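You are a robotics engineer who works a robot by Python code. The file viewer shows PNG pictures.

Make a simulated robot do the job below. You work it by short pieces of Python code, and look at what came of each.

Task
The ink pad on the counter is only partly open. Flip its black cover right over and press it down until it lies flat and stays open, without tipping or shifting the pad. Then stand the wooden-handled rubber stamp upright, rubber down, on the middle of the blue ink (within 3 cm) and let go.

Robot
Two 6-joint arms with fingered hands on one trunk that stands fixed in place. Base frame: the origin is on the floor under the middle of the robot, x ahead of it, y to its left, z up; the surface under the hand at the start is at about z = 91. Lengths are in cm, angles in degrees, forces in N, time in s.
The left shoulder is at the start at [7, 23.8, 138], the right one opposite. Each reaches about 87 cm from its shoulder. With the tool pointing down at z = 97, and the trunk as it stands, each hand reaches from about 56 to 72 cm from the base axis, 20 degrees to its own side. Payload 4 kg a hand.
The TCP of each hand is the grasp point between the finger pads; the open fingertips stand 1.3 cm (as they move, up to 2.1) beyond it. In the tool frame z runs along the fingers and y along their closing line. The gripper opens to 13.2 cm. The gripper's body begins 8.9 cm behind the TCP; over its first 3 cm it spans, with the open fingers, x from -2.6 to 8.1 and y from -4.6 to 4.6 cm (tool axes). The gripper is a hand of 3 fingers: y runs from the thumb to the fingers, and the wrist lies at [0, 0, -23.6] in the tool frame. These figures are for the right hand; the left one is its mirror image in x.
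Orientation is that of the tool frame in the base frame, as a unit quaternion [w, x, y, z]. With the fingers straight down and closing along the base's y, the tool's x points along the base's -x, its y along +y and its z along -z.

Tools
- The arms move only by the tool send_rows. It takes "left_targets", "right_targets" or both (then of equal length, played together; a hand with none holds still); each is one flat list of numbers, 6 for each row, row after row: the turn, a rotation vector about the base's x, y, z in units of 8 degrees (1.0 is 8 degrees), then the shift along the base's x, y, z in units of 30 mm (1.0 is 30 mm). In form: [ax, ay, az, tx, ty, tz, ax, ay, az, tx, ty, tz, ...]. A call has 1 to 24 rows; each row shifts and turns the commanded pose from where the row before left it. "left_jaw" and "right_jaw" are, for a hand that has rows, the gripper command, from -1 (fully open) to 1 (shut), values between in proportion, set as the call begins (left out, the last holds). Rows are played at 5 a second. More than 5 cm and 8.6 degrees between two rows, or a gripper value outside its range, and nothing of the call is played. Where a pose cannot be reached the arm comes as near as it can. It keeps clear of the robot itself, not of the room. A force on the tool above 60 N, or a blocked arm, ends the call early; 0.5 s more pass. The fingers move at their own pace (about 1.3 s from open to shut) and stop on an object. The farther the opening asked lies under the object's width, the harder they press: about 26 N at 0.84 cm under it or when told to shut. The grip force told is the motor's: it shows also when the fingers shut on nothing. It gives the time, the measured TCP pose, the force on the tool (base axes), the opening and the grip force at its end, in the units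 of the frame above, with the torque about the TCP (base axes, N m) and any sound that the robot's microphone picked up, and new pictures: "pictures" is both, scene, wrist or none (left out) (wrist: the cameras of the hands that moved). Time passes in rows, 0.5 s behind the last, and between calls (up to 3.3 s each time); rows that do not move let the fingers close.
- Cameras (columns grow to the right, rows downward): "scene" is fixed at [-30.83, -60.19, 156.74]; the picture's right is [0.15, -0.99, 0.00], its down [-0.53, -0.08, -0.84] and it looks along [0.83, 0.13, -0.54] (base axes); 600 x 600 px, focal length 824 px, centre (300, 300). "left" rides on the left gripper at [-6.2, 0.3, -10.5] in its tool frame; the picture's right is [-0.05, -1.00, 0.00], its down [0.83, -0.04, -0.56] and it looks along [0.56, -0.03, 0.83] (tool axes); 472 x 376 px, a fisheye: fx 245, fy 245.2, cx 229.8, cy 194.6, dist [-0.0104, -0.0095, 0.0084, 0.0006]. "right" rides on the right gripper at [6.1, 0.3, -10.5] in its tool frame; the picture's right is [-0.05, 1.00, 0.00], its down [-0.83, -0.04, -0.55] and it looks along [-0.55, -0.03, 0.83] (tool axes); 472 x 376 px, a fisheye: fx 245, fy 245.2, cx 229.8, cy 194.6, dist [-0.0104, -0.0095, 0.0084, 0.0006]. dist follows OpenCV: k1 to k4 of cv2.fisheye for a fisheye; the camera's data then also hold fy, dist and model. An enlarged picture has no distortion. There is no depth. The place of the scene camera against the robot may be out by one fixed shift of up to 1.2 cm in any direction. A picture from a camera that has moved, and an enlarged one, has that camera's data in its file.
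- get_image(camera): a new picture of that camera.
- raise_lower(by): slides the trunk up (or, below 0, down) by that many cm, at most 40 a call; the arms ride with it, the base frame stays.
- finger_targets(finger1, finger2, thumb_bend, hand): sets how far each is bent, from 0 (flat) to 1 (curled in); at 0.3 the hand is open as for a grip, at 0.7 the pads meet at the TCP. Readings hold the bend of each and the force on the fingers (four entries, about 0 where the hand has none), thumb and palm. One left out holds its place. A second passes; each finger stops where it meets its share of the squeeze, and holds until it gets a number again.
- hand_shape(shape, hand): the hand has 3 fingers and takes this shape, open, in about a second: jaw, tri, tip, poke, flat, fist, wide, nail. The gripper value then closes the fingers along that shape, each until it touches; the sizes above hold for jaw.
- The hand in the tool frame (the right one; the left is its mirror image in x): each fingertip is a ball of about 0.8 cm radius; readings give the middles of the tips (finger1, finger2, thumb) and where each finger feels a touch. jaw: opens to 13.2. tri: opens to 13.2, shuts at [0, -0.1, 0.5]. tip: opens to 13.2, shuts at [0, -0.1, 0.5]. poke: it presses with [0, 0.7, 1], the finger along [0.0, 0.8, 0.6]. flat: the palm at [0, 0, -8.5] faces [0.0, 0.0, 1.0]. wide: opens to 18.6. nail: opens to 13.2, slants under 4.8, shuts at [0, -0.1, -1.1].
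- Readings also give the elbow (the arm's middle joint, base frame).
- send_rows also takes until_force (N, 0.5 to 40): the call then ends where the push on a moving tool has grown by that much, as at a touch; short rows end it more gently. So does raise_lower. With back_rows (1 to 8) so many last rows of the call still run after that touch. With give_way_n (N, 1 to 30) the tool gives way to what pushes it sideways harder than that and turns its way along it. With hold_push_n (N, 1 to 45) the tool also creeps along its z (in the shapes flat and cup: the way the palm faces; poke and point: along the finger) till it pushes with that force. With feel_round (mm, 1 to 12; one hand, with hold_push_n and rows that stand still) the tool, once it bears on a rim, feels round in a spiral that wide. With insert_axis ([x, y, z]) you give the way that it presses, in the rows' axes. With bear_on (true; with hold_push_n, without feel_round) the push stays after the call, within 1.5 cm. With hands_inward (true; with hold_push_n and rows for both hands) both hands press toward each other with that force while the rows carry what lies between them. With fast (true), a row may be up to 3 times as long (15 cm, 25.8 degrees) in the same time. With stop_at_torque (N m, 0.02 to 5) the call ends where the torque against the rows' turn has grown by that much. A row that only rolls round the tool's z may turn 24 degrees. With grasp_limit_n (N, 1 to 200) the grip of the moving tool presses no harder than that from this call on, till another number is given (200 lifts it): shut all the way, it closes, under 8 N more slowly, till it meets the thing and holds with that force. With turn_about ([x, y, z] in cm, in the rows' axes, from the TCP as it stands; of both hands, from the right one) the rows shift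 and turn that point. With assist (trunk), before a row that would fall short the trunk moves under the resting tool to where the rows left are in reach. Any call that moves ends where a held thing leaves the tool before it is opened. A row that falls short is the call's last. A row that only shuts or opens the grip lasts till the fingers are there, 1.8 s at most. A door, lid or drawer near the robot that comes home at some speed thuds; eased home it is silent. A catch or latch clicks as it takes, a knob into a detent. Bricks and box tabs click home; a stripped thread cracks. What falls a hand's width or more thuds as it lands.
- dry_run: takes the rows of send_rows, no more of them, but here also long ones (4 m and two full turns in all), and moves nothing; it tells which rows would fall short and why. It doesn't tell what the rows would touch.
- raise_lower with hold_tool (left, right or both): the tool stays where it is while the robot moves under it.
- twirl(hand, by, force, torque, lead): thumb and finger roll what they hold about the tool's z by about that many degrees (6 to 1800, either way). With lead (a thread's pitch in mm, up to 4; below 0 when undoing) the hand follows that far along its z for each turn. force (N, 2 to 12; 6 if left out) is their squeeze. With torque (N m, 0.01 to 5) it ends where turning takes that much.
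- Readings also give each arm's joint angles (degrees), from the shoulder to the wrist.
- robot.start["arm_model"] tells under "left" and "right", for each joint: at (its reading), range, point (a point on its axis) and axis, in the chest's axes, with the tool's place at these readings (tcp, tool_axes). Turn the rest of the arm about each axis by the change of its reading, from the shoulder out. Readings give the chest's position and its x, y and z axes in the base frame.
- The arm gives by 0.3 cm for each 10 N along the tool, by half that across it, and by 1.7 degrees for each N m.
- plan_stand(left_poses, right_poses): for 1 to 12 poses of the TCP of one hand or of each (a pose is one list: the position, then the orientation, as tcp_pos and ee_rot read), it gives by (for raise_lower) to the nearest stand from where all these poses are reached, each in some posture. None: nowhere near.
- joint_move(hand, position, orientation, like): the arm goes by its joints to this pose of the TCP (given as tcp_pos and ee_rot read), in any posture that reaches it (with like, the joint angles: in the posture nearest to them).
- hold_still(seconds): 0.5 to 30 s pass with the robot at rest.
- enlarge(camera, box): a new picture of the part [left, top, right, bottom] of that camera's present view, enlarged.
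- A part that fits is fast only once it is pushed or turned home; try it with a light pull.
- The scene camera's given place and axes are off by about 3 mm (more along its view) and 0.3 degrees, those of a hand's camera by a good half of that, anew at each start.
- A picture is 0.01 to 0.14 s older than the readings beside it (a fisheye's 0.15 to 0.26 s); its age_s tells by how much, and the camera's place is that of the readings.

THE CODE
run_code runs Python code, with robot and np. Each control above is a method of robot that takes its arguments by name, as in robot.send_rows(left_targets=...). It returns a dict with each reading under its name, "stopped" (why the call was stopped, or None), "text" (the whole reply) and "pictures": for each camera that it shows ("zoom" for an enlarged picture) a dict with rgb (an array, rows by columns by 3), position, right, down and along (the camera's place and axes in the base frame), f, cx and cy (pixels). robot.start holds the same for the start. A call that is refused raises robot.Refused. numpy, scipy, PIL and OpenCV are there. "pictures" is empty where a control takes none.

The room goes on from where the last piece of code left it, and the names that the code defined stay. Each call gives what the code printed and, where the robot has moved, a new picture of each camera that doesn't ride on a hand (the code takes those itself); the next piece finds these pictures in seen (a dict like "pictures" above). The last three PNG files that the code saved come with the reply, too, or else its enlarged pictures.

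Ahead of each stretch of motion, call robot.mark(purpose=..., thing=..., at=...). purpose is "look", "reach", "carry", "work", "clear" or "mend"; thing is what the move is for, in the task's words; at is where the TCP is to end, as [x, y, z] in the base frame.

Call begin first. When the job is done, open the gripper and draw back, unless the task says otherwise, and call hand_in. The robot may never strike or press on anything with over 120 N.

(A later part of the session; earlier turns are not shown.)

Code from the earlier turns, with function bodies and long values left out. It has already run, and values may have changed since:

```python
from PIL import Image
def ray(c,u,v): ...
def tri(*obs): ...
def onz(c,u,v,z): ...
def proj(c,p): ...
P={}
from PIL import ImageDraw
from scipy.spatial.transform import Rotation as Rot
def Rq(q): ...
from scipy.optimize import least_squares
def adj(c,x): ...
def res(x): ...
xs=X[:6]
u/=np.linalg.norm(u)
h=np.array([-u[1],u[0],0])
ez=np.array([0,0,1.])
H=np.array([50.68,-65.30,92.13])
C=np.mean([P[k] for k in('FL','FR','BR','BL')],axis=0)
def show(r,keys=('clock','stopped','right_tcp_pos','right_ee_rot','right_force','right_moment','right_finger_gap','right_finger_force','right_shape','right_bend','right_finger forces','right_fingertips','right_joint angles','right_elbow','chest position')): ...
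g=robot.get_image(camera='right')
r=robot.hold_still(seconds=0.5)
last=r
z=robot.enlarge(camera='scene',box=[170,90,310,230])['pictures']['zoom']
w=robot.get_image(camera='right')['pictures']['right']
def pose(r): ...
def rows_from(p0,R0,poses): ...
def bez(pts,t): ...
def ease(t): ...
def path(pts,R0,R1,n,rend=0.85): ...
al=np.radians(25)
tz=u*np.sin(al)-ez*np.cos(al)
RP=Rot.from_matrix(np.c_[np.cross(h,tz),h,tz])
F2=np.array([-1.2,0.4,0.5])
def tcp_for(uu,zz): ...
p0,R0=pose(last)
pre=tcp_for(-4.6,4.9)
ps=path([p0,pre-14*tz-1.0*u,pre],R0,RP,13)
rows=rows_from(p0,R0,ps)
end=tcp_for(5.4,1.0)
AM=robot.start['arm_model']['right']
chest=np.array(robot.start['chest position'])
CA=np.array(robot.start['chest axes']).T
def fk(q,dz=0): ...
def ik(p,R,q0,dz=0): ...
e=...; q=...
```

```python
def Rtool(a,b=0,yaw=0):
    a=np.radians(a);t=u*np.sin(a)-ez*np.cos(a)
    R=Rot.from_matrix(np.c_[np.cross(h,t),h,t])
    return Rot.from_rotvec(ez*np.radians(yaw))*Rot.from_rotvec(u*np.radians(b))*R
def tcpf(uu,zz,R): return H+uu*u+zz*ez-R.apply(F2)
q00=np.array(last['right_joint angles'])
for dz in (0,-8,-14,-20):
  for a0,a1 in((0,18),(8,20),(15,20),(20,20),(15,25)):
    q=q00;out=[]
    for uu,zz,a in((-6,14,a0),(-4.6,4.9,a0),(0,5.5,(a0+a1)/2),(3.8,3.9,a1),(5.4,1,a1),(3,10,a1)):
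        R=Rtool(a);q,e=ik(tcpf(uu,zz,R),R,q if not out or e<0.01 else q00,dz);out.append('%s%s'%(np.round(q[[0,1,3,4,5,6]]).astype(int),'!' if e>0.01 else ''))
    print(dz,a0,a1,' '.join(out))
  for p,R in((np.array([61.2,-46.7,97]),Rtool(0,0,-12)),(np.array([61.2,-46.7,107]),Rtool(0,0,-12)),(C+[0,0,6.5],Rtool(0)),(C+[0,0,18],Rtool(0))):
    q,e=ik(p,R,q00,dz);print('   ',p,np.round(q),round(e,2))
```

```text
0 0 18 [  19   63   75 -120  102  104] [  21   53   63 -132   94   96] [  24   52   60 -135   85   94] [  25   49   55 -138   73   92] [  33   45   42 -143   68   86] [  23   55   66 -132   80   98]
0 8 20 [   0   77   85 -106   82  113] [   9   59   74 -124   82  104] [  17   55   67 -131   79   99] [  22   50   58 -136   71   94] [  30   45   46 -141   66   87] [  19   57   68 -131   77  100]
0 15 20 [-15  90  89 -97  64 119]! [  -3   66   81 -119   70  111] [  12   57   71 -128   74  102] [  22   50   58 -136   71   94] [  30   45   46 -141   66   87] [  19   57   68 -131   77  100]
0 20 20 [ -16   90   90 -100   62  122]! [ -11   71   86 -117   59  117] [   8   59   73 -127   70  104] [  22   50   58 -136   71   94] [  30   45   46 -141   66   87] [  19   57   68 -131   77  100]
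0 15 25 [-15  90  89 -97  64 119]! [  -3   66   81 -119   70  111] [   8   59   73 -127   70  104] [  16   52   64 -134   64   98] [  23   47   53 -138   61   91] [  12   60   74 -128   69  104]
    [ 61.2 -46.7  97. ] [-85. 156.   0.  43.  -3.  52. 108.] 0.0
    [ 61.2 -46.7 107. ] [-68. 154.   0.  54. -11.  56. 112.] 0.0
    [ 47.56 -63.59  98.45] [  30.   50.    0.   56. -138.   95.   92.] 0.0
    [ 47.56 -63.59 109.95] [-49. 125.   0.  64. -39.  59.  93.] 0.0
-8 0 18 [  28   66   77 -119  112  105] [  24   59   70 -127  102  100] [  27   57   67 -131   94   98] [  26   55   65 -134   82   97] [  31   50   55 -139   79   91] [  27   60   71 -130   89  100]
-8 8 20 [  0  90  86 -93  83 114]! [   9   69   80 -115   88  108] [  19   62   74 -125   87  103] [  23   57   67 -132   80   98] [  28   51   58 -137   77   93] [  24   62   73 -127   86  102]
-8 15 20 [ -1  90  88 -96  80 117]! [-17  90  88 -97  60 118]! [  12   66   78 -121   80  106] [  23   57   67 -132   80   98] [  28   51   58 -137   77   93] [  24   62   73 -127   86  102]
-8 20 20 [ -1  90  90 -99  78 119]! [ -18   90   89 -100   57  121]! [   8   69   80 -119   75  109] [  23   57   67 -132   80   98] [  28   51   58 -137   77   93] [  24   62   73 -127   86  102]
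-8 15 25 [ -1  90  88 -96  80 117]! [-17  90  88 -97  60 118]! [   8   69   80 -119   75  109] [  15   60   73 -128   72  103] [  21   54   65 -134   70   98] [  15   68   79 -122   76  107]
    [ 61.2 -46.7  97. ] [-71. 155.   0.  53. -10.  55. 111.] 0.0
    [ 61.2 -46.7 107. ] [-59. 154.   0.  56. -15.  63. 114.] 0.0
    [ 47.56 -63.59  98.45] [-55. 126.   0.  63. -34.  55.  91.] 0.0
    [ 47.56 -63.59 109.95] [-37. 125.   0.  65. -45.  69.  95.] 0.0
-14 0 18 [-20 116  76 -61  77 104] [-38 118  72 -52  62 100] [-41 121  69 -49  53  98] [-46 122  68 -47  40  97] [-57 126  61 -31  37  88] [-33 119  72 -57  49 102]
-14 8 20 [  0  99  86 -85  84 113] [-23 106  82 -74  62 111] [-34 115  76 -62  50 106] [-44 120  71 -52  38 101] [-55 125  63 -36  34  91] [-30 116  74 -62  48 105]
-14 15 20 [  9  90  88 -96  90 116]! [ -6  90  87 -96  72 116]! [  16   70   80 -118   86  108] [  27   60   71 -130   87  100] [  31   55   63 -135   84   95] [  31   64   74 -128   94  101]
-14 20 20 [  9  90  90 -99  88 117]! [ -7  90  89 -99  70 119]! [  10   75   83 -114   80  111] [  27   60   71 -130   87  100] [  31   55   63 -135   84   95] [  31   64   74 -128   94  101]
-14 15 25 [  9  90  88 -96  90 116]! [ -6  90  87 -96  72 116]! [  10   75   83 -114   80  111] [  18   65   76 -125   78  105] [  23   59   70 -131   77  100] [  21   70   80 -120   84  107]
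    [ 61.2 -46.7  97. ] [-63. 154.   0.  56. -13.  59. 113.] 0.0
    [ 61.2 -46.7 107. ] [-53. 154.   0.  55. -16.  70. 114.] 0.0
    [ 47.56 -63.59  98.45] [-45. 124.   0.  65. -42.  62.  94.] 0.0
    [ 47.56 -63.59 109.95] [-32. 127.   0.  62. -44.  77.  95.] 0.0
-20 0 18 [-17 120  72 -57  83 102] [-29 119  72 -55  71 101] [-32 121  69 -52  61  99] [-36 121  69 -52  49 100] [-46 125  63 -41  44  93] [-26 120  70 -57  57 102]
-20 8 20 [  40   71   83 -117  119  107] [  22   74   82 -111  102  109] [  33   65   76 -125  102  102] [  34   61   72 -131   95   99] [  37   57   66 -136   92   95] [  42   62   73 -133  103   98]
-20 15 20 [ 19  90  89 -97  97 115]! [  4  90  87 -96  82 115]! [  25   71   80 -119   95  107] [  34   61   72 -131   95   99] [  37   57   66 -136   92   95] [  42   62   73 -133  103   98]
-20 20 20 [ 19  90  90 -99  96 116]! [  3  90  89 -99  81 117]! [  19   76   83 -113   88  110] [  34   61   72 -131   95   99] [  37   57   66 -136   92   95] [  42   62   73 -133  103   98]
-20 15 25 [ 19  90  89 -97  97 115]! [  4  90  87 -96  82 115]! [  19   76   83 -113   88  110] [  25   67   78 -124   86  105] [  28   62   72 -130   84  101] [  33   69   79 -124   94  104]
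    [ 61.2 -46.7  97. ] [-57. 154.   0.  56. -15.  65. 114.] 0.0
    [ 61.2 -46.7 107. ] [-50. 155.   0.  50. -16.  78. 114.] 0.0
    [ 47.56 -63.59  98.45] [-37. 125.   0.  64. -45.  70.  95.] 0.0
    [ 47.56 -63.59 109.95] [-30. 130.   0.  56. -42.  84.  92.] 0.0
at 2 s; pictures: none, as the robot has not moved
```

```python
DZ=-16
def chk(poses,q,dz,every=1):
    for i,(p,R) in enumerate(poses):
        q,e=ik(p,R,q,dz)
        if i%every==0 or i==len(poses)-1: print(p,np.round(q[[0,1,3,4,5,6]]).astype(int),'!' if e>0.01 else '')
    return q
def alpha(th): return np.interp(th,[66,160,180],[2,17,17])
def arcpose(th,r=5.45,s=0.15):
    t=np.radians(th);d=np.array([-np.cos(t),np.sin(t)]);n=np.array([-np.sin(t),-np.cos(t)])
    c=r*d+s*n;R=Rtool(alpha(th));return tcpf(c[0],c[1],R),R
RA=Rtool(2);pre=tcpf(-4.9,5.0,RA)
p1=p0+[0,0,DZ]
ps=path([p1,pre+3*h-2*u+5*ez,pre],R0,RA,10)
q=chk(ps,q00,DZ)
print('arc');q=chk([arcpose(t) for t in range(60,181,15)],q,DZ)
print('stamp')
ball=P['ball']
for tilt,dirn in((12,30),(15,30),(15,45),(18,35),(18,0),(20,20)):
    d=np.array([np.cos(np.radians(dirn)),np.sin(np.radians(dirn)),0])
    Rg=Rot.from_rotvec(np.cross(-ez,d)*np.radians(tilt))*Rtool(0,0,15)
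    print(tilt,dirn);Rp=Rot.from_rotvec(ez*np.radians(12))*Rg
    chk([(ball,Rg),(ball+[0,0,7],Rg),(C+[0,0,12],Rp),(C+[0,0,6.5],Rp)],np.array([-50,145,0,60,-15,55,110.]),DZ)
```

```text
[ 43.38 -44.99 104.56] [-13 124 107 -60  68 106] 
[ 43.52 -46.5  104.33] [-13 122 105 -62  69 108] 
[ 43.73 -48.72 103.94] [-13 118 102 -65  71 109] 
[ 43.97 -51.4  103.37] [-13 115  98 -67  73 110] 
[ 44.24 -54.27 102.59] [-14 113  94 -68  73 111] 
[ 44.51 -57.08 101.59] [-17 113  89 -68  72 111] 
[ 44.74 -59.54 100.39] [-21 113  84 -66  70 110] 
[ 44.93 -61.39  99.11] [-25 114  80 -63  68 107] 
[ 45.04 -62.47  98.03] [-28 114  77 -61  66 105] 
[ 45.07 -62.82  97.59] [-30 115  76 -60  65 104] 
arc
[ 46.89 -63.77  97.23] [-38 121  69 -49  62  98] 
[ 48.03 -64.37  97.78] [-40 122  67 -46  61  96] 
[ 49.26 -65.01  97.96] [-42 123  65 -45  59  95] 
[ 50.5  -65.66  97.76] [-44 124  64 -42  56  94] 
[ 51.67 -66.27  97.2 ] [-46 125  62 -40  53  93] 
[ 52.68 -66.8   96.31] [-48 125  61 -38  49  92] 
[ 53.47 -67.21  95.15] [-50 126  61 -37  45  91] 
[ 53.98 -67.48  93.81] [-53 126  61 -35  41  90] 
[ 54.18 -67.58  92.41] [-56 127  59 -31  40  88] 
stamp
12 30
[ 61.21 -46.72  97.3 ] [-53 147  68 -12  48  81] 
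[ 61.21 -46.72 104.3 ] [-46 147  67 -15  56  84] 
[ 47.56 -63.59 103.95] [-28 117  64 -43  71  64] 
[ 47.56 -63.59  98.45] [-35 116  65 -40  63  62] 
15 30
[ 61.21 -46.72  97.3 ] [-52 145  70 -11  45  80] 
[ 61.21 -46.72 104.3 ] [-44 145  69 -14  53  83] 
[ 47.56 -63.59 103.95] [-26 115  64 -42  70  63] 
[ 47.56 -63.59  98.45] [-34 114  65 -39  63  60] 
15 45
[ 61.21 -46.72  97.3 ] [-55 146  65  -6  51  76] 
[ 61.21 -46.72 104.3 ] [-47 146  64  -9  59  80] 
[ 47.56 -63.59 103.95] [-34 119  58 -33  74  58] 
[ 47.56 -63.59  98.45] [-42 118  59 -29  68  55] 
18 35
[ 61.21 -46.72  97.3 ] [-52 143  70  -7  45  76] 
[ 61.21 -46.72 104.3 ] [-44 144  70 -12  52  80] 
[ 47.56 -63.59 103.95] [-28 115  62 -38  72  59] 
[ 47.56 -63.59  98.45] [-36 114  62 -34  65  56] 
18 0
[ 61.21 -46.72  97.3 ] [-47 145  81 -26  33  93] 
[ 61.21 -46.72 104.3 ] [-39 145  80 -28  41  94] 
[ 47.56 -63.59 103.95] [ 18  81  77 -95  90  79] 
[ 47.56 -63.59  98.45] [  5  84  78 -89  77  78] 
20 20
[ 61.21 -46.72  97.3 ] [-48 142  78 -15  36  81] 
[ 61.21 -46.72 104.3 ] [-40 142  77 -19  44  85] 
[ 47.56 -63.59 103.95] [-15 106  69 -53  70  66] 
[ 47.56 -63.59  98.45] [-23 105  70 -50  62  64]
at 2 s; pictures: none, as the robot has not moved
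```

```python
robot.mark(purpose='mend',thing='hand shape for the black cover',at=[float(x) for x in p0])
r=robot.hand_shape(shape='jaw',hand='right');print(r['right_fingertips'],r['right_bend'])
robot.mark(purpose='reach',thing="the ink pad's black cover",at=[float(x) for x in pre])
r=robot.raise_lower(by=DZ);show(r);last=r
pc,Rc=pose(r)
ps=path([pc,pre+3*h-2*u+5*ez,pre],Rc,RA,10)
rows=rows_from(pc,Rc,ps)
d=robot.dry_run(right_targets=rows)['text'];print(d)
if 'fall short' not in d and abs(r['right_fingertips'][2][1]+7.5)<1:
    r=robot.send_rows(right_targets=rows,right_jaw=0.95,pictures='wrist');show(r);last=r
    w1=r['pictures']['right'];Image.fromarray(w1['rgb']).resize((944,752),Image.LANCZOS).save('r.png')
    z1=robot.enlarge(camera='scene',box=[340,290,510,460])['pictures']['zoom'];Image.fromarray(z1['rgb']).save('a.png')
```

```text
[[1.15, 7.26, 0.64], [-1.24, 7.17, 0.55], [0.0, -6.93, 0.71]] [0.31, 0.31, 0.31]
clock 5.5
stopped None
right_tcp_pos [43.17, -44.27, 104.85]
right_ee_rot [-0.001, -0.001, 1.0, 0.0]
right_force [0.3, 0.7, -0.2]
right_moment [0.0, -0.02, -0.01]
right_finger_gap 13.22
right_finger_force 0.1
right_shape jaw
right_bend [0.3, 0.3, 0.29]
right_finger forces [0.0, 0.1, 0.0, 0.0, 0.1, 0.1]
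right_fingertips [[1.25, 7.39, 0.51], [-1.23, 7.38, 0.55], [0.02, -7.44, 0.42]]
right_joint angles [-12.0, 123.8, 0.0, 108.7, -61.1, 68.2, 106.6]
right_elbow [13.56, -50.22, 139.14]
chest position [0.29, -0.06, 122.07]
every row is in reach
right fingertips at the last pose, as now bent (base frame): [[47.4, -55.8, 96.9], [49.5, -56.9, 97.0], [41.5, -69.6, 97.1]]
clock 8.6
stopped None
right_tcp_pos [45.09, -63.06, 97.45]
right_ee_rot [0.018, 0.239, 0.971, -0.004]
right_force [-0.3, -0.2, 0.4]
right_moment [-0.01, -0.01, 0.03]
right_finger_gap 5.62
right_finger_force 0.1
right_shape jaw
right_bend [0.55, 0.55, 0.51]
right_finger forces [0.0, 0.0, 0.1, 0.1, 0.0, 0.1]
right_fingertips [[1.23, 3.27, 0.46], [-1.21, 3.29, 0.49], [0.04, -4.09, 0.59]]
right_joint angles [-27.8, 113.1, 0.0, 76.9, -61.8, 65.7, 104.9]
right_elbow [15.68, -53.34, 131.89]
chest position [0.32, -0.1, 122.06]
* right joints allow a turn about the tool's z of [60.0, -270.0]
at 10 s; pictures: scene, r.png, a.png
```

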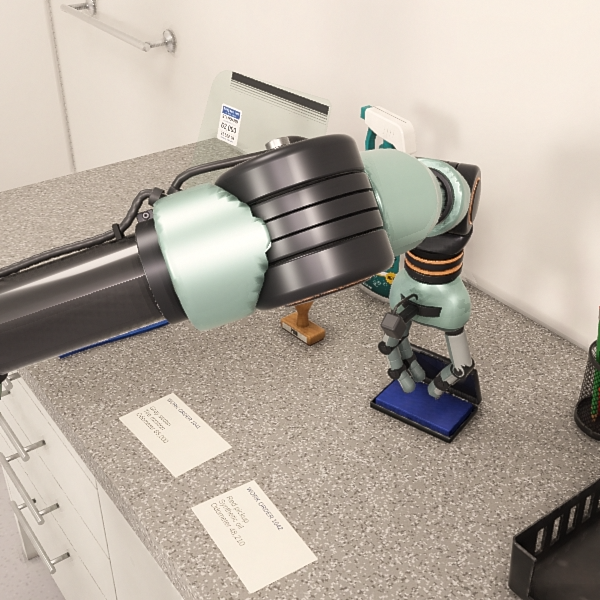

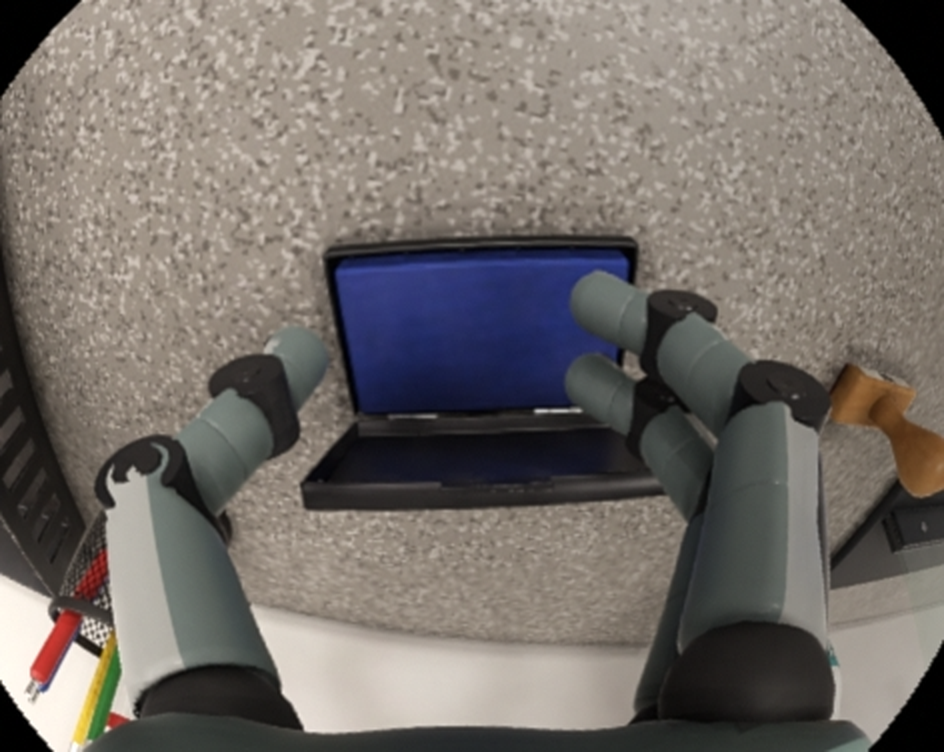

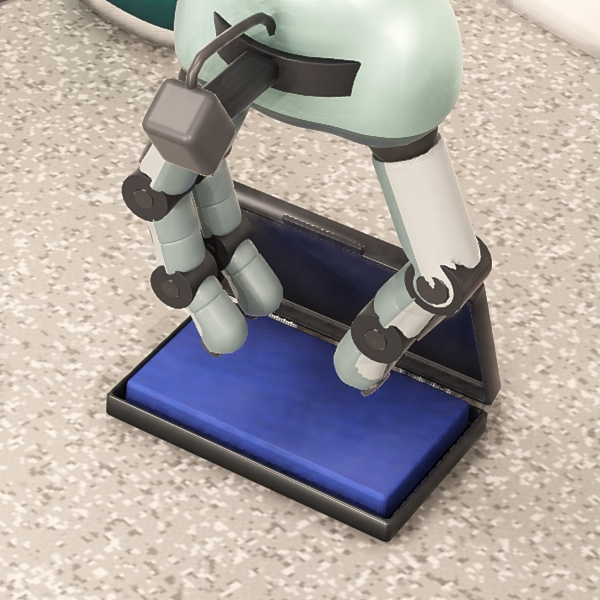

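```python
w=robot.get_image(camera='right')['pictures']['right'];w1=w
im=Image.fromarray(w['rgb']).resize((1416,1128),Image.LANCZOS);d=ImageDraw.Draw(im)
for k in('FL','FR','BR','BL','LLo','LLi','LRo','LRi','h1a','h1b','h2a','h2b','ball'):
    a=(proj(w,P[k])+0.5)*3;d.ellipse([a[0]-3,a[1]-3,a[0]+3,a[1]+3],fill='red')
im.save('r.png')
z=robot.enlarge(camera='right',box=[140,100,350,290])['pictures']['zoom'];rz1=z;Image.fromarray(z['rgb']).save('b.png');print(z['rgb'].shape)
z1=robot.enlarge(camera='scene',box=[340,290,510,460])['pictures']['zoom'];Image.fromarray(z1['rgb']).save('a.png')
```

```text
(472, 472, 3)
at 10 s; pictures: r.png, b.png, a.png
```

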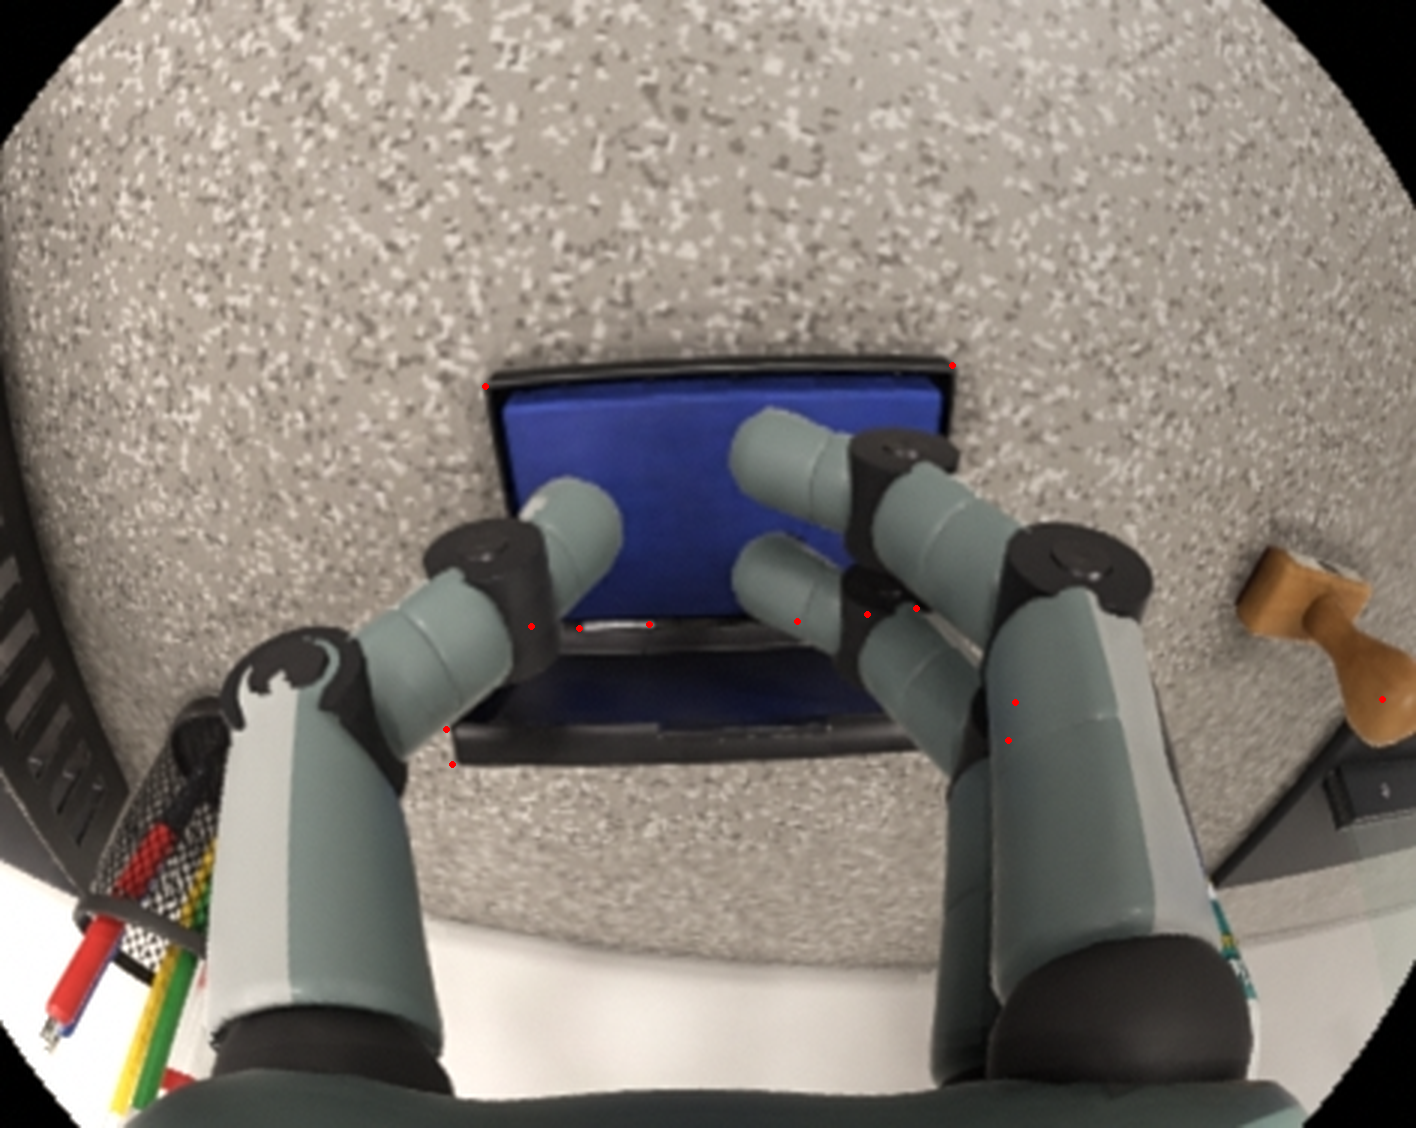

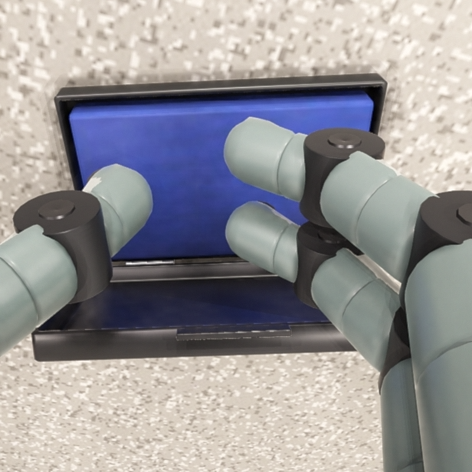

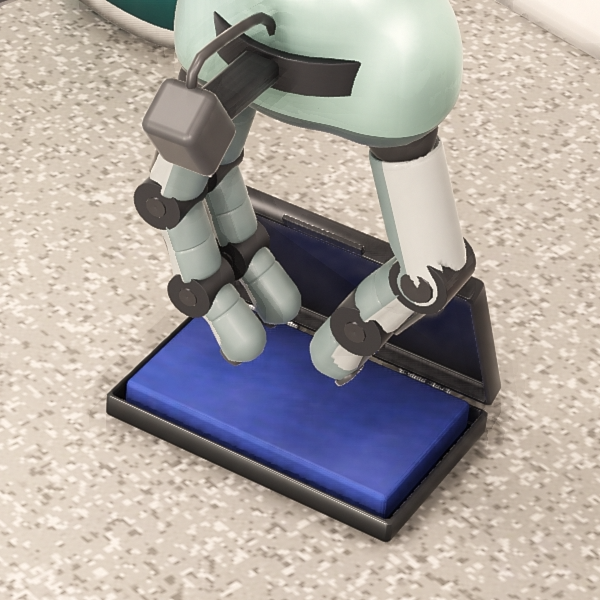

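```python
from scipy.interpolate import CubicSpline
def f2c(th,r=5.45,s=0.15):
    t=np.radians(th);return r*np.array([-np.cos(t),np.sin(t)])+s*np.array([-np.sin(t),-np.cos(t)])
pc,Rc=pose(last)
f=pc+Rc.apply(F2)-H;print('f2 now',f@u,f@h,f[2])
K=np.array([[f@u,f[2],2],[-3.7,5.1,2.5],[-2.2,5.35,4],[-0.7,5.45,6],[*f2c(105),8.2],[*f2c(120),10.6]])
L=np.r_[0,np.cumsum(np.linalg.norm(np.diff(K[:,:2],axis=0),axis=1))];cs=CubicSpline(L,K)
n=13;ps=[]
w_=np.array([.5,.8]+[1]*(n-4)+[.8,.5]);ss=np.cumsum(w_)/w_.sum()*L[-1]
for s_ in ss:
    a=cs(s_);R=Rtool(a[2]);ps.append((tcpf(a[0],a[1],R),R))
rows=rows_from(pc,Rc,ps)
d=robot.dry_run(right_targets=rows)['text'];print(d)
if 'fall short' not in d:
    robot.mark(purpose='work',thing="flip the ink pad's black cover over",at=[float(x) for x in ps[-1][0]])
    r=robot.send_rows(right_targets=rows,until_force=4);show(r);last=r
    def look(box=[340,290,510,460]):
        global w1,z1
        w1=robot.get_image(camera='right')['pictures']['right']
        im=Image.fromarray(w1['rgb']).resize((1180,940),Image.LANCZOS);d=ImageDraw.Draw(im)
        for k in('FL','FR','BR','BL','h1a','h1b','h2a','h2b'):
            a=(proj(w1,P[k])+0.5)*2.5;d.ellipse([a[0]-2,a[1]-2,a[0]+2,a[1]+2],fill='red')
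        im.save('r.png')
        z1=robot.enlarge(camera='scene',box=box)['pictures']['zoom'];Image.fromarray(z1['rgb']).save('a.png')
    look()
```

```text
f2 now -4.7737007585666005 -0.20470874299837138 4.864902439463293
every row is in reach
right fingertips at the last pose, as now bent (base frame): [[51.2, -64.6, 96.4], [53.3, -65.7, 96.8], [50.9, -67.6, 96.7]]
clock 13.5
stopped None
right_tcp_pos [51.49, -66.28, 97.31]
right_ee_rot [0.089, 0.237, 0.967, -0.022]
right_force [0.4, -0.6, 0.0]
right_moment [0.03, -0.02, 0.02]
right_finger_gap 0.18
right_finger_force 0.1
right_shape jaw
right_bend [0.69, 0.69, 0.7]
right_finger forces [0.0, 0.0, 0.0, 0.1, 0.0, 0.0]
right_fingertips [[1.21, 1.05, 0.6], [-1.18, 1.01, 0.64], [-0.04, -0.98, 0.46]]
right_joint angles [-44.0, 123.8, 0.0, 63.9, -42.7, 52.7, 93.9]
right_elbow [21.4, -50.17, 132.73]
chest position [0.41, -0.11, 122.02]
* right joints allow a turn about the tool's z of [70.0, -260.0]
at 14 s; pictures: scene, r.png, a.png
```

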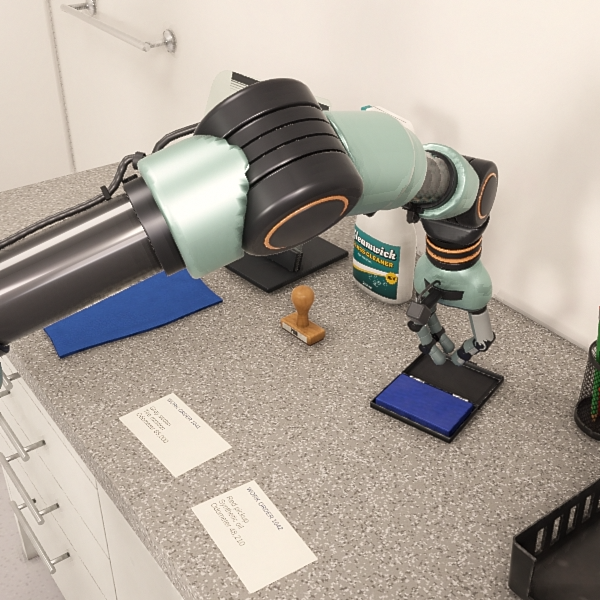

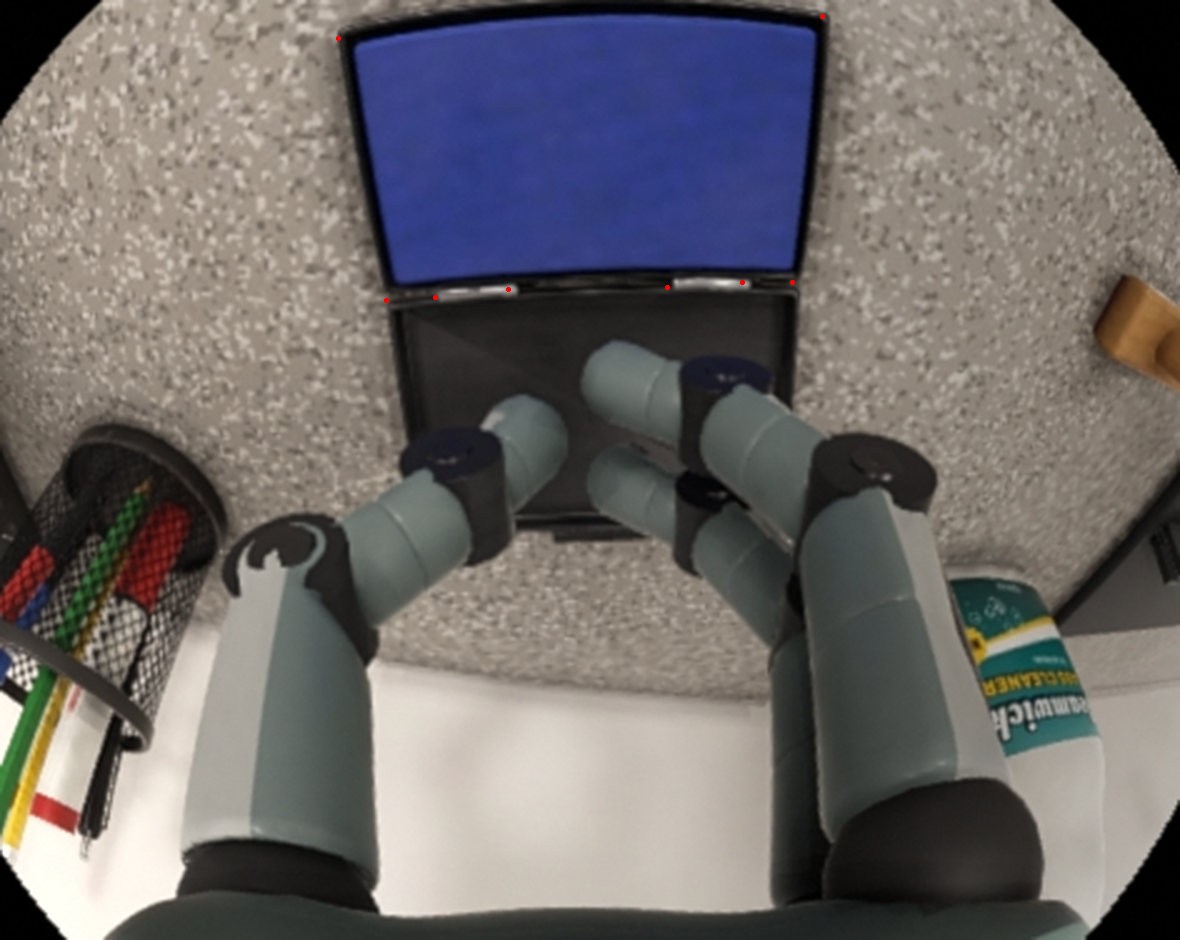

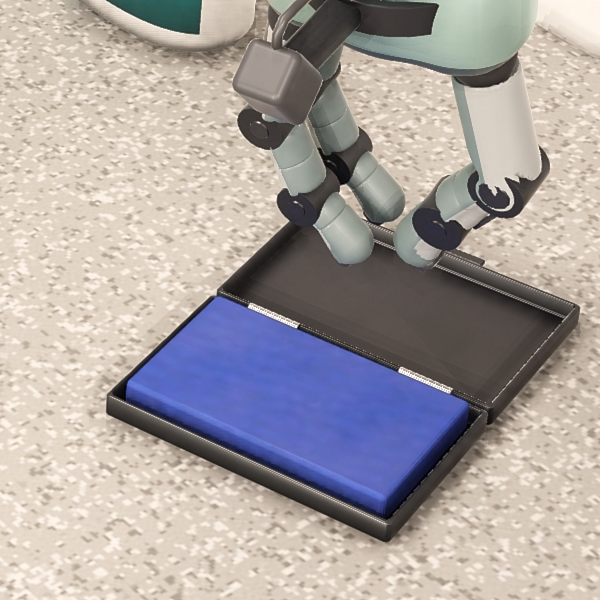

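```python
Z=adj(z1,xs)
def lidpt(th,hh,r=7.02): 
    t=np.radians(th);return H+r*(-np.cos(t)*u+np.sin(t)*ez)+hh*h
for th in(160,165,170,175,180,185):print(th,proj(Z,lidpt(th,-5.45)),proj(w1,lidpt(th,0))*2.5)
for k in('FL','FR','BR','BL'):print(k,proj(Z,P[k]))
z=robot.enlarge(camera='scene',box=[440,350,520,430])['pictures']['zoom'];z2=z
im=Image.fromarray(z['rgb']);d=ImageDraw.Draw(im)
for th in(160,170,180):
    d.line([tuple(proj(adj(z,xs),lidpt(th,-5.45,0))),tuple(proj(adj(z,xs),lidpt(th,-5.45)))],fill='red')
im.save('a.png')
```

```text
160 [579.94 257.75] [598.39 530.45]
165 [579.9  268.44] [597.82 519.99]
170 [579.2  280.06] [597.23 508.64]
175 [577.85 292.52] [596.61 496.51]
180 [575.86 305.72] [595.97 483.7 ]
185 [573.25 319.58] [595.3  470.28]
FL [103.96 395.36]
FR [387.53 524.01]
BR [487.76 411.27]
BL [212.54 295.43]
at 14 s; pictures: a.png
```

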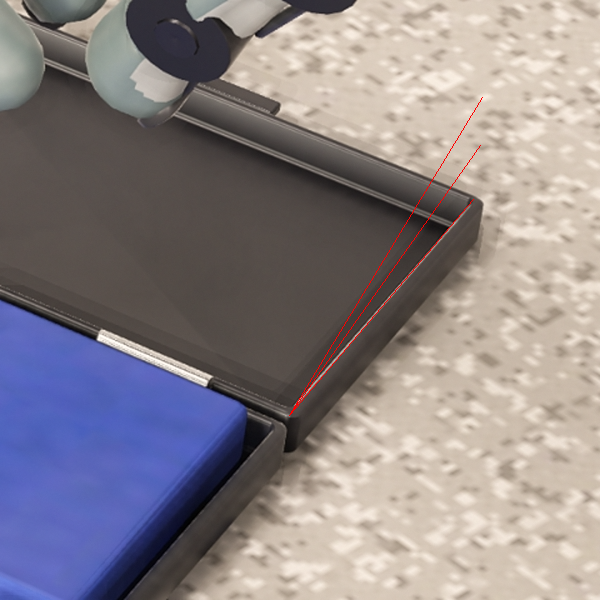

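```python
w1=robot.get_image(camera='right')['pictures']['right']
im=Image.fromarray(w1['rgb']).resize((1180,940),Image.LANCZOS);d=ImageDraw.Draw(im)
for hh in np.linspace(-5.45,5.45,12):
    a=(proj(w1,lidpt(180,hh))+0.5)*2.5;d.ellipse([a[0]-2,a[1]-2,a[0]+2,a[1]+2],fill='red')
im.save('r.png')
```

```text
at 14 s; pictures: r.png
```

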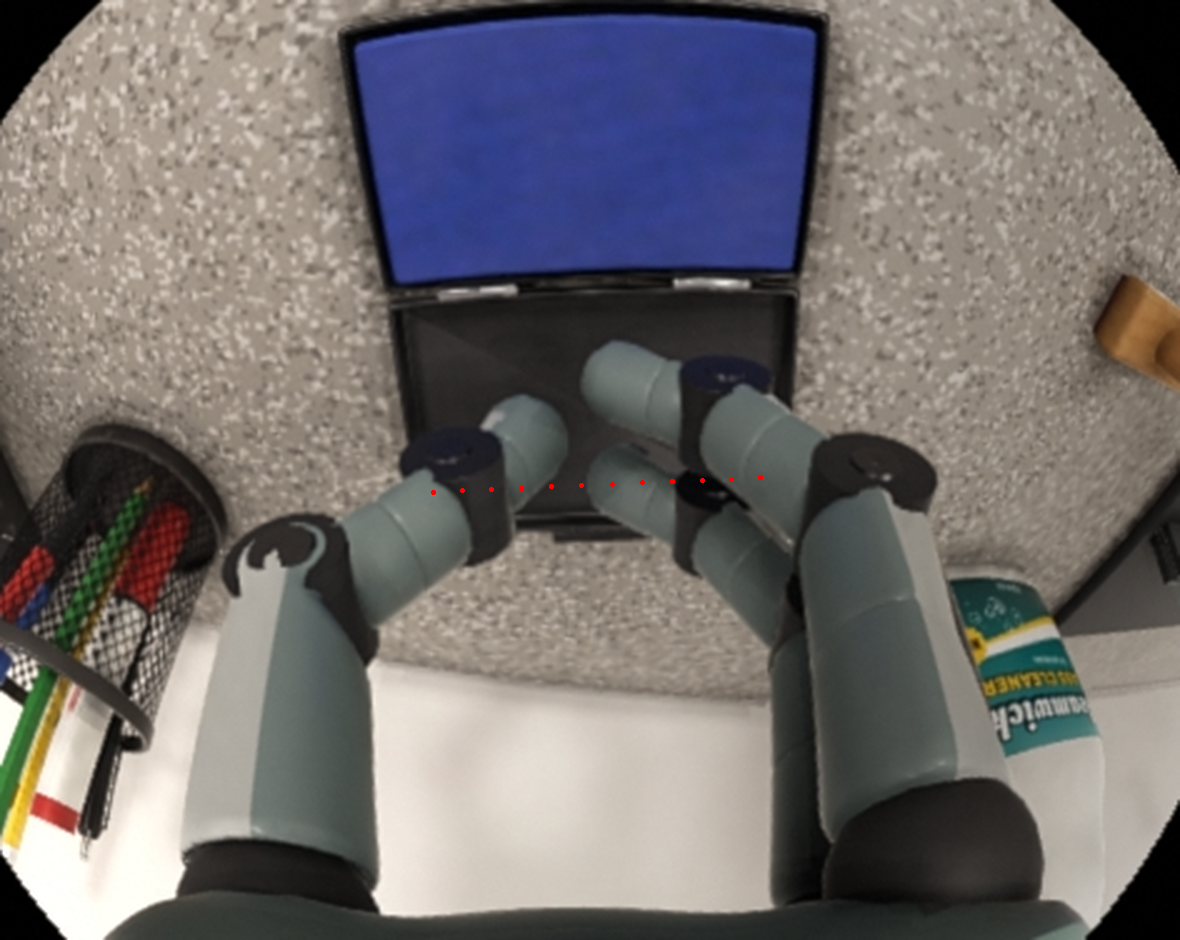

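```python
g=robot.enlarge(camera='right',box=[140,90,340,240]);z=g['pictures']['zoom'];print(g['text'],z['age_s'],w1['age_s'],z['position'])
im=Image.fromarray(z['rgb']);sc=2;im=im.resize((im.width*sc,im.height*sc),Image.LANCZOS);d=ImageDraw.Draw(im)
for th,col in((160,'yellow'),(180,'red')):
    d.line([tuple(proj(z,p)*sc) for p in(lidpt(th,-5.45,0),lidpt(th,-5.45),lidpt(th,5.45),lidpt(th,5.45,0))],fill=col)
im.save('b.png')
z=robot.enlarge(camera='scene',box=[400,330,520,450])['pictures']['zoom'];Image.fromarray(z['rgb']).save('a.png');print(z['age_s'])
```

```text
2.06 times; it has an f, cx and cy of its own 0.212 0.212 [ 44.58 -62.25 106.41]
0.047
at 14 s; pictures: b.png, a.png
```

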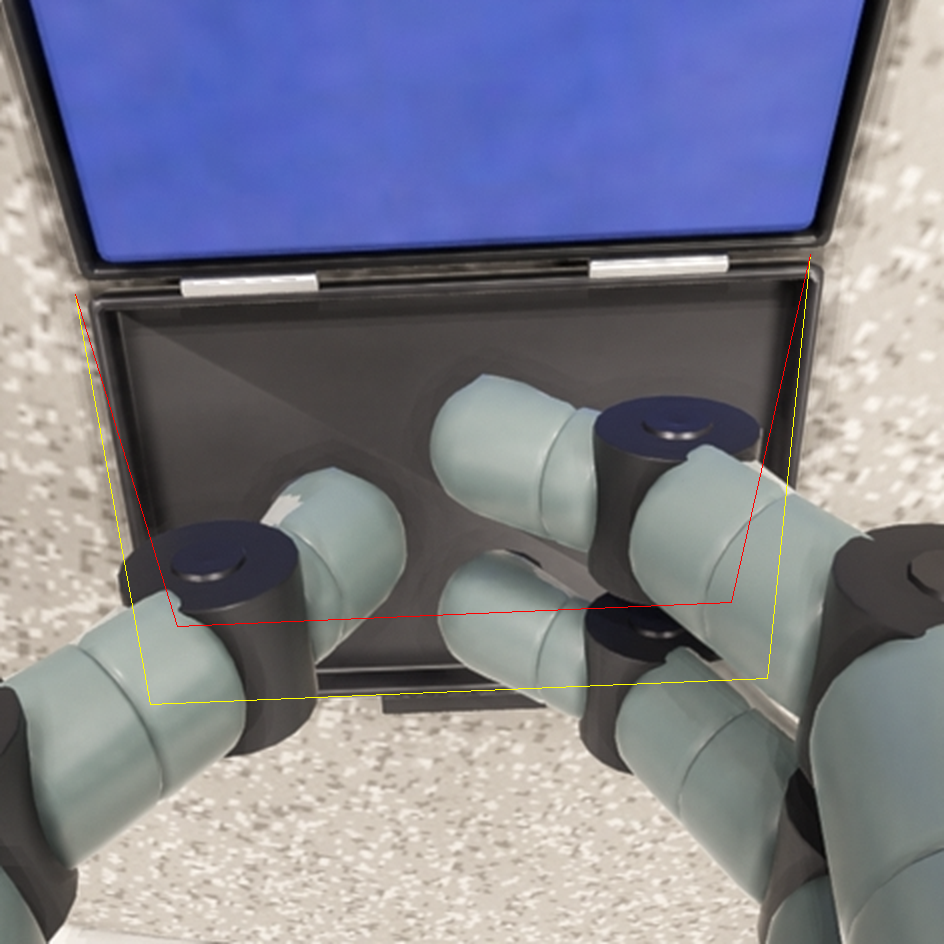

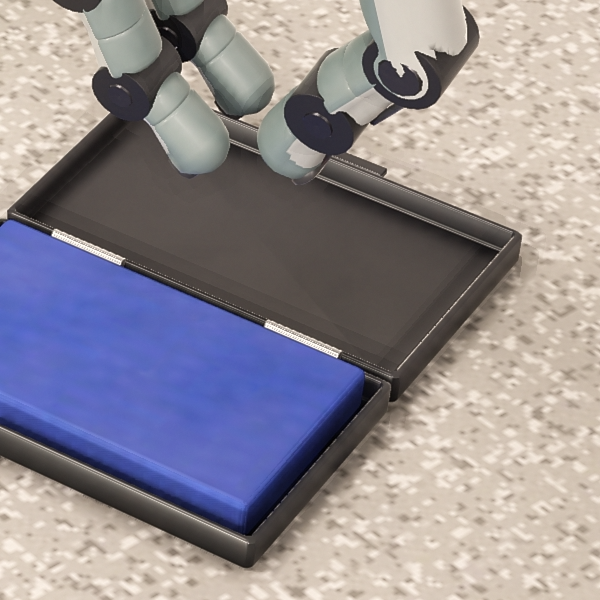

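```python
pc,Rc=pose(last);f=pc+Rc.apply(F2)-H;print(f@u,f@h,f[2])
K=np.array([[f@u,f[2],10.6],[*f2c(135),13],[4.65,2.9,15.4],[5.2,1.6,17]])
L=np.r_[0,np.cumsum(np.linalg.norm(np.diff(K[:,:2],axis=0),axis=1))];cs=CubicSpline(L,K)
w_=np.array([.6,1,1,1,1,1,1,1,.8,.5]);ss=np.cumsum(w_)/w_.sum()*L[-1];ps=[]
for s_ in ss:
    a=cs(s_);R=Rtool(a[2]);ps.append((tcpf(a[0],a[1],R),R))
pe,Re=ps[-1]
print('f1 z',(pe+Re.apply([1.21,1.05,0.6]))[2])
for k in range(1,12): ps.append((pe-ez*0.11*k,Re))
rows=rows_from(pc,Rc,ps)
d=robot.dry_run(right_targets=rows)['text'];print(d)
if 'fall short' not in d:
    robot.mark(purpose='work',thing="press the black cover down flat",at=[float(x) for x in pe-0.8*ez])
    r=robot.send_rows(right_targets=rows,until_force=2.5);show(r);last=r
    p_,R_=pose(r);print([p_+R_.apply(t) for t in r['right_fingertips']])
    look([360,310,520,470])
```

```text
2.4425771917334647 -0.09247708476820343 4.9074016343507765
f1 z 92.92975371602189
every row is in reach
right fingertips at the last pose, as now bent (base frame): [[53.6, -66.0, 91.6], [55.7, -67.0, 92.3], [53.7, -68.3, 92.1]]
clock 17.8
stopped stopped in row 18 (right hand): the force on the tool changed by as much as was asked; the commanded pose now lies on the row's line, as far along as the tool got
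right_tcp_pos [54.01, -67.35, 93.32]
right_ee_rot [0.144, 0.236, 0.96, -0.037]
right_force [1.3, 0.6, 1.3]
right_moment [0.04, -0.02, 0.03]
right_finger_gap 0.19
right_finger_force 0.2
right_shape jaw
right_bend [0.69, 0.69, 0.7]
right_finger forces [1.4, 0.0, 0.1, 0.1, 0.0, 0.0]
right_fingertips [[1.22, 0.93, 0.47], [-1.18, 1.01, 0.64], [-0.04, -0.98, 0.46]]
right_joint angles [-52.3, 125.3, 0.0, 62.4, -36.9, 40.3, 91.4]
right_elbow [23.59, -49.98, 130.95]
chest position [0.39, -0.07, 122.02]
* right_touch [[1.6, 0.81, 1.43], None, None]
* right joints allow a turn about the tool's z of [80.0, -260.0]
* stopped in row 18 (right hand) the force on the tool changed by as much as was asked; the commanded pose now lies on the row's line, as far along as the tool got
[array([ 53.53, -66.05,  92.51]), array([ 55.64, -67.07,  93.05]), array([ 53.71, -68.3 ,  92.9 ])]
at 18 s; pictures: scene, r.png, a.png
```

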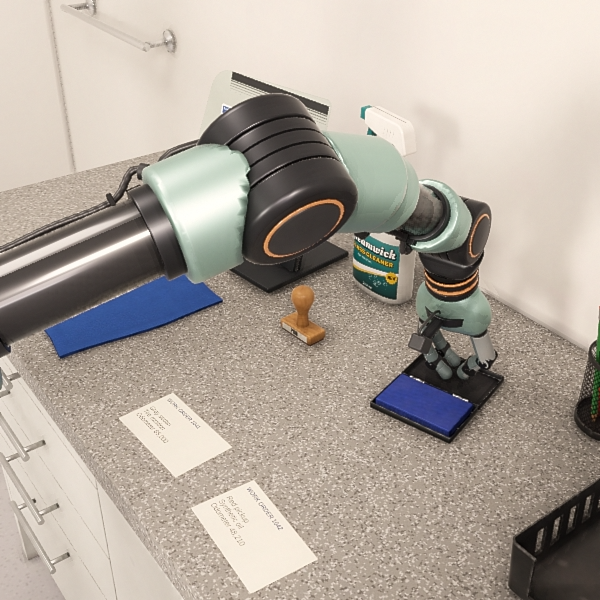

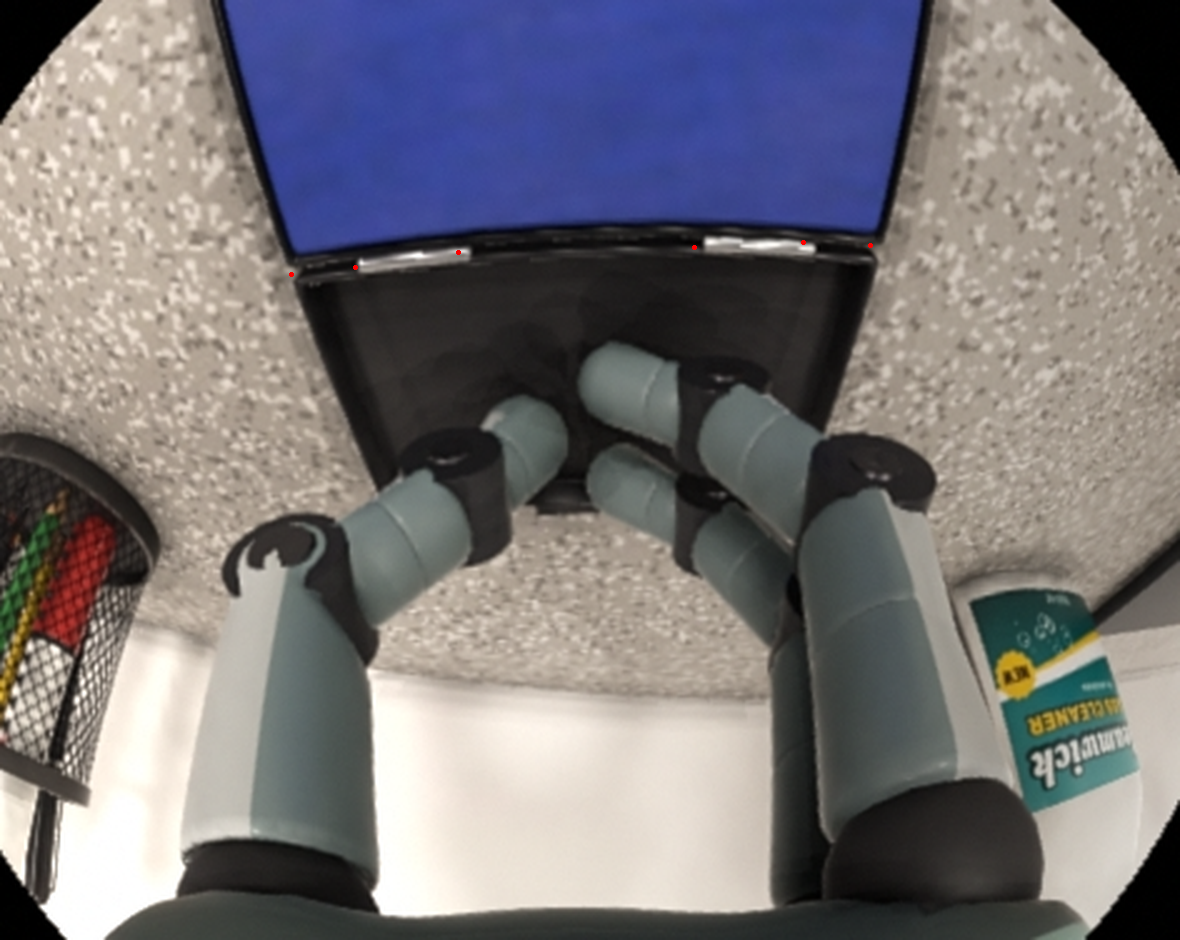

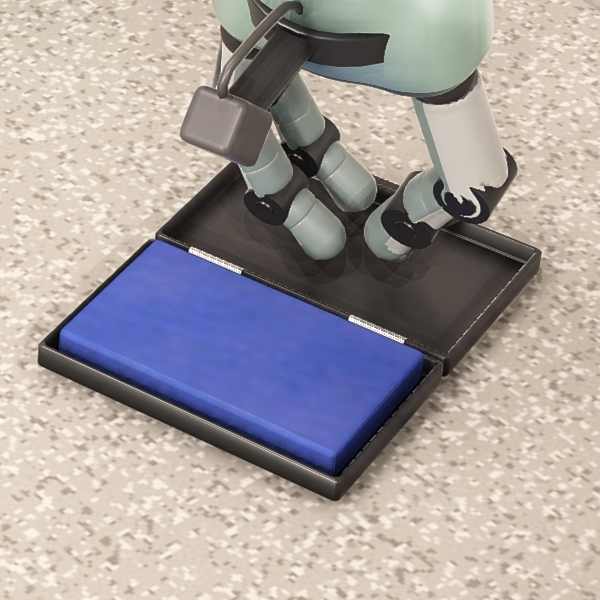

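```python
Z=adj(z1,xs);print('lid corner at 180:',proj(Z,lidpt(180,-5.45)),'FR',proj(Z,P['FR']),'FL',proj(Z,P['FL']))
def Rlean(tilt,az):
    d=np.array([np.cos(np.radians(az)),np.sin(np.radians(az)),0]);y=np.cross(ez,d);t=np.radians(tilt)
    z=d*np.sin(t)-ez*np.cos(t);return Rot.from_matrix(np.c_[np.cross(y,z),y,z])
RG=Rlean(17,27);G=ball-RG.apply([0,0.12,0.3]);gz=RG.apply([0,0,1]);print(G)
pc,Rc=pose(last)
ps=path([pc,pc+np.array([-2,1,13]),G-13*gz+np.array([-1,-1,0]),G],Rc,RG,18,rend=0.85)
q=chk(ps,np.array(last['right_joint angles']),DZ)
rows=rows_from(pc,Rc,ps)
d=robot.dry_run(right_targets=rows)['text'];print(d)
# clearance of the fingertips from the knob on the way in
for p,R in ps[8:]:
    print(np.round(R.inv().apply(ball-p),1))
```

```text
lid corner at 180: [536.87 249.82] FR [336.77 481.75] FL [ 35.48 345.06]
[ 61.19 -46.86  97.59]
[ 53.97 -67.33  93.6 ] [-53 126  62 -36  41  90] 
[ 53.85 -67.23  94.41] [-51 125  62 -37  42  88] 
[ 53.71 -66.98  95.67] [-48 124  63 -38  43  86] 
[ 53.59 -66.48  97.28] [-44 123  64 -40  46  83] 
[ 53.54 -65.62  99.1 ] [-40 122  66 -42  48  80] 
[ 53.64 -64.32 100.97] [-36 122  68 -44  50  77] 
[ 53.93 -62.56 102.7 ] [-33 123  70 -44  52  73] 
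[ 54.44 -60.39 104.07] [-32 124  72 -42  53  70] 
[ 55.14 -57.95 104.95] [-31 127  74 -40  53  66] 
[ 56.01 -55.43 105.22] [-32 130  75 -36  53  62] 
[ 56.99 -53.04 104.86] [-34 133  76 -32  51  57] 
[ 57.99 -50.97 103.93] [-37 136  76 -27  49  53] 
[ 58.93 -49.36 102.6 ] [-40 138  76 -23  48  48] 
[ 59.73 -48.24 101.13] [-43 140  75 -19  46  44] 
[ 60.36 -47.53  99.74] [-46 142  74 -16  45  42] 
[ 60.82 -47.13  98.6 ] [-48 143  73 -14  43  41] 
[ 61.09 -46.93  97.86] [-50 144  73 -12  43  40] 
[ 61.19 -46.86  97.59] [-50 144  73 -12  43  40] 
every row is in reach
right fingertips at the last pose, as now bent (base frame): [[59.9, -46.5, 96.7], [61.9, -45.3, 97.3], [61.8, -47.6, 97.0]]
[-4.8 10.4  9.5]
[-4.3  7.5  9.6]
[-3.4  4.9  8.9]
[-2.4  2.9  7.7]
[-1.5  1.5  6. ]
[-0.8  0.7  4.2]
[-0.4  0.3  2.7]
[-0.1  0.2  1.4]
[-0.   0.1  0.6]
[0.  0.1 0.3]
at 18 s; pictures: scene
```

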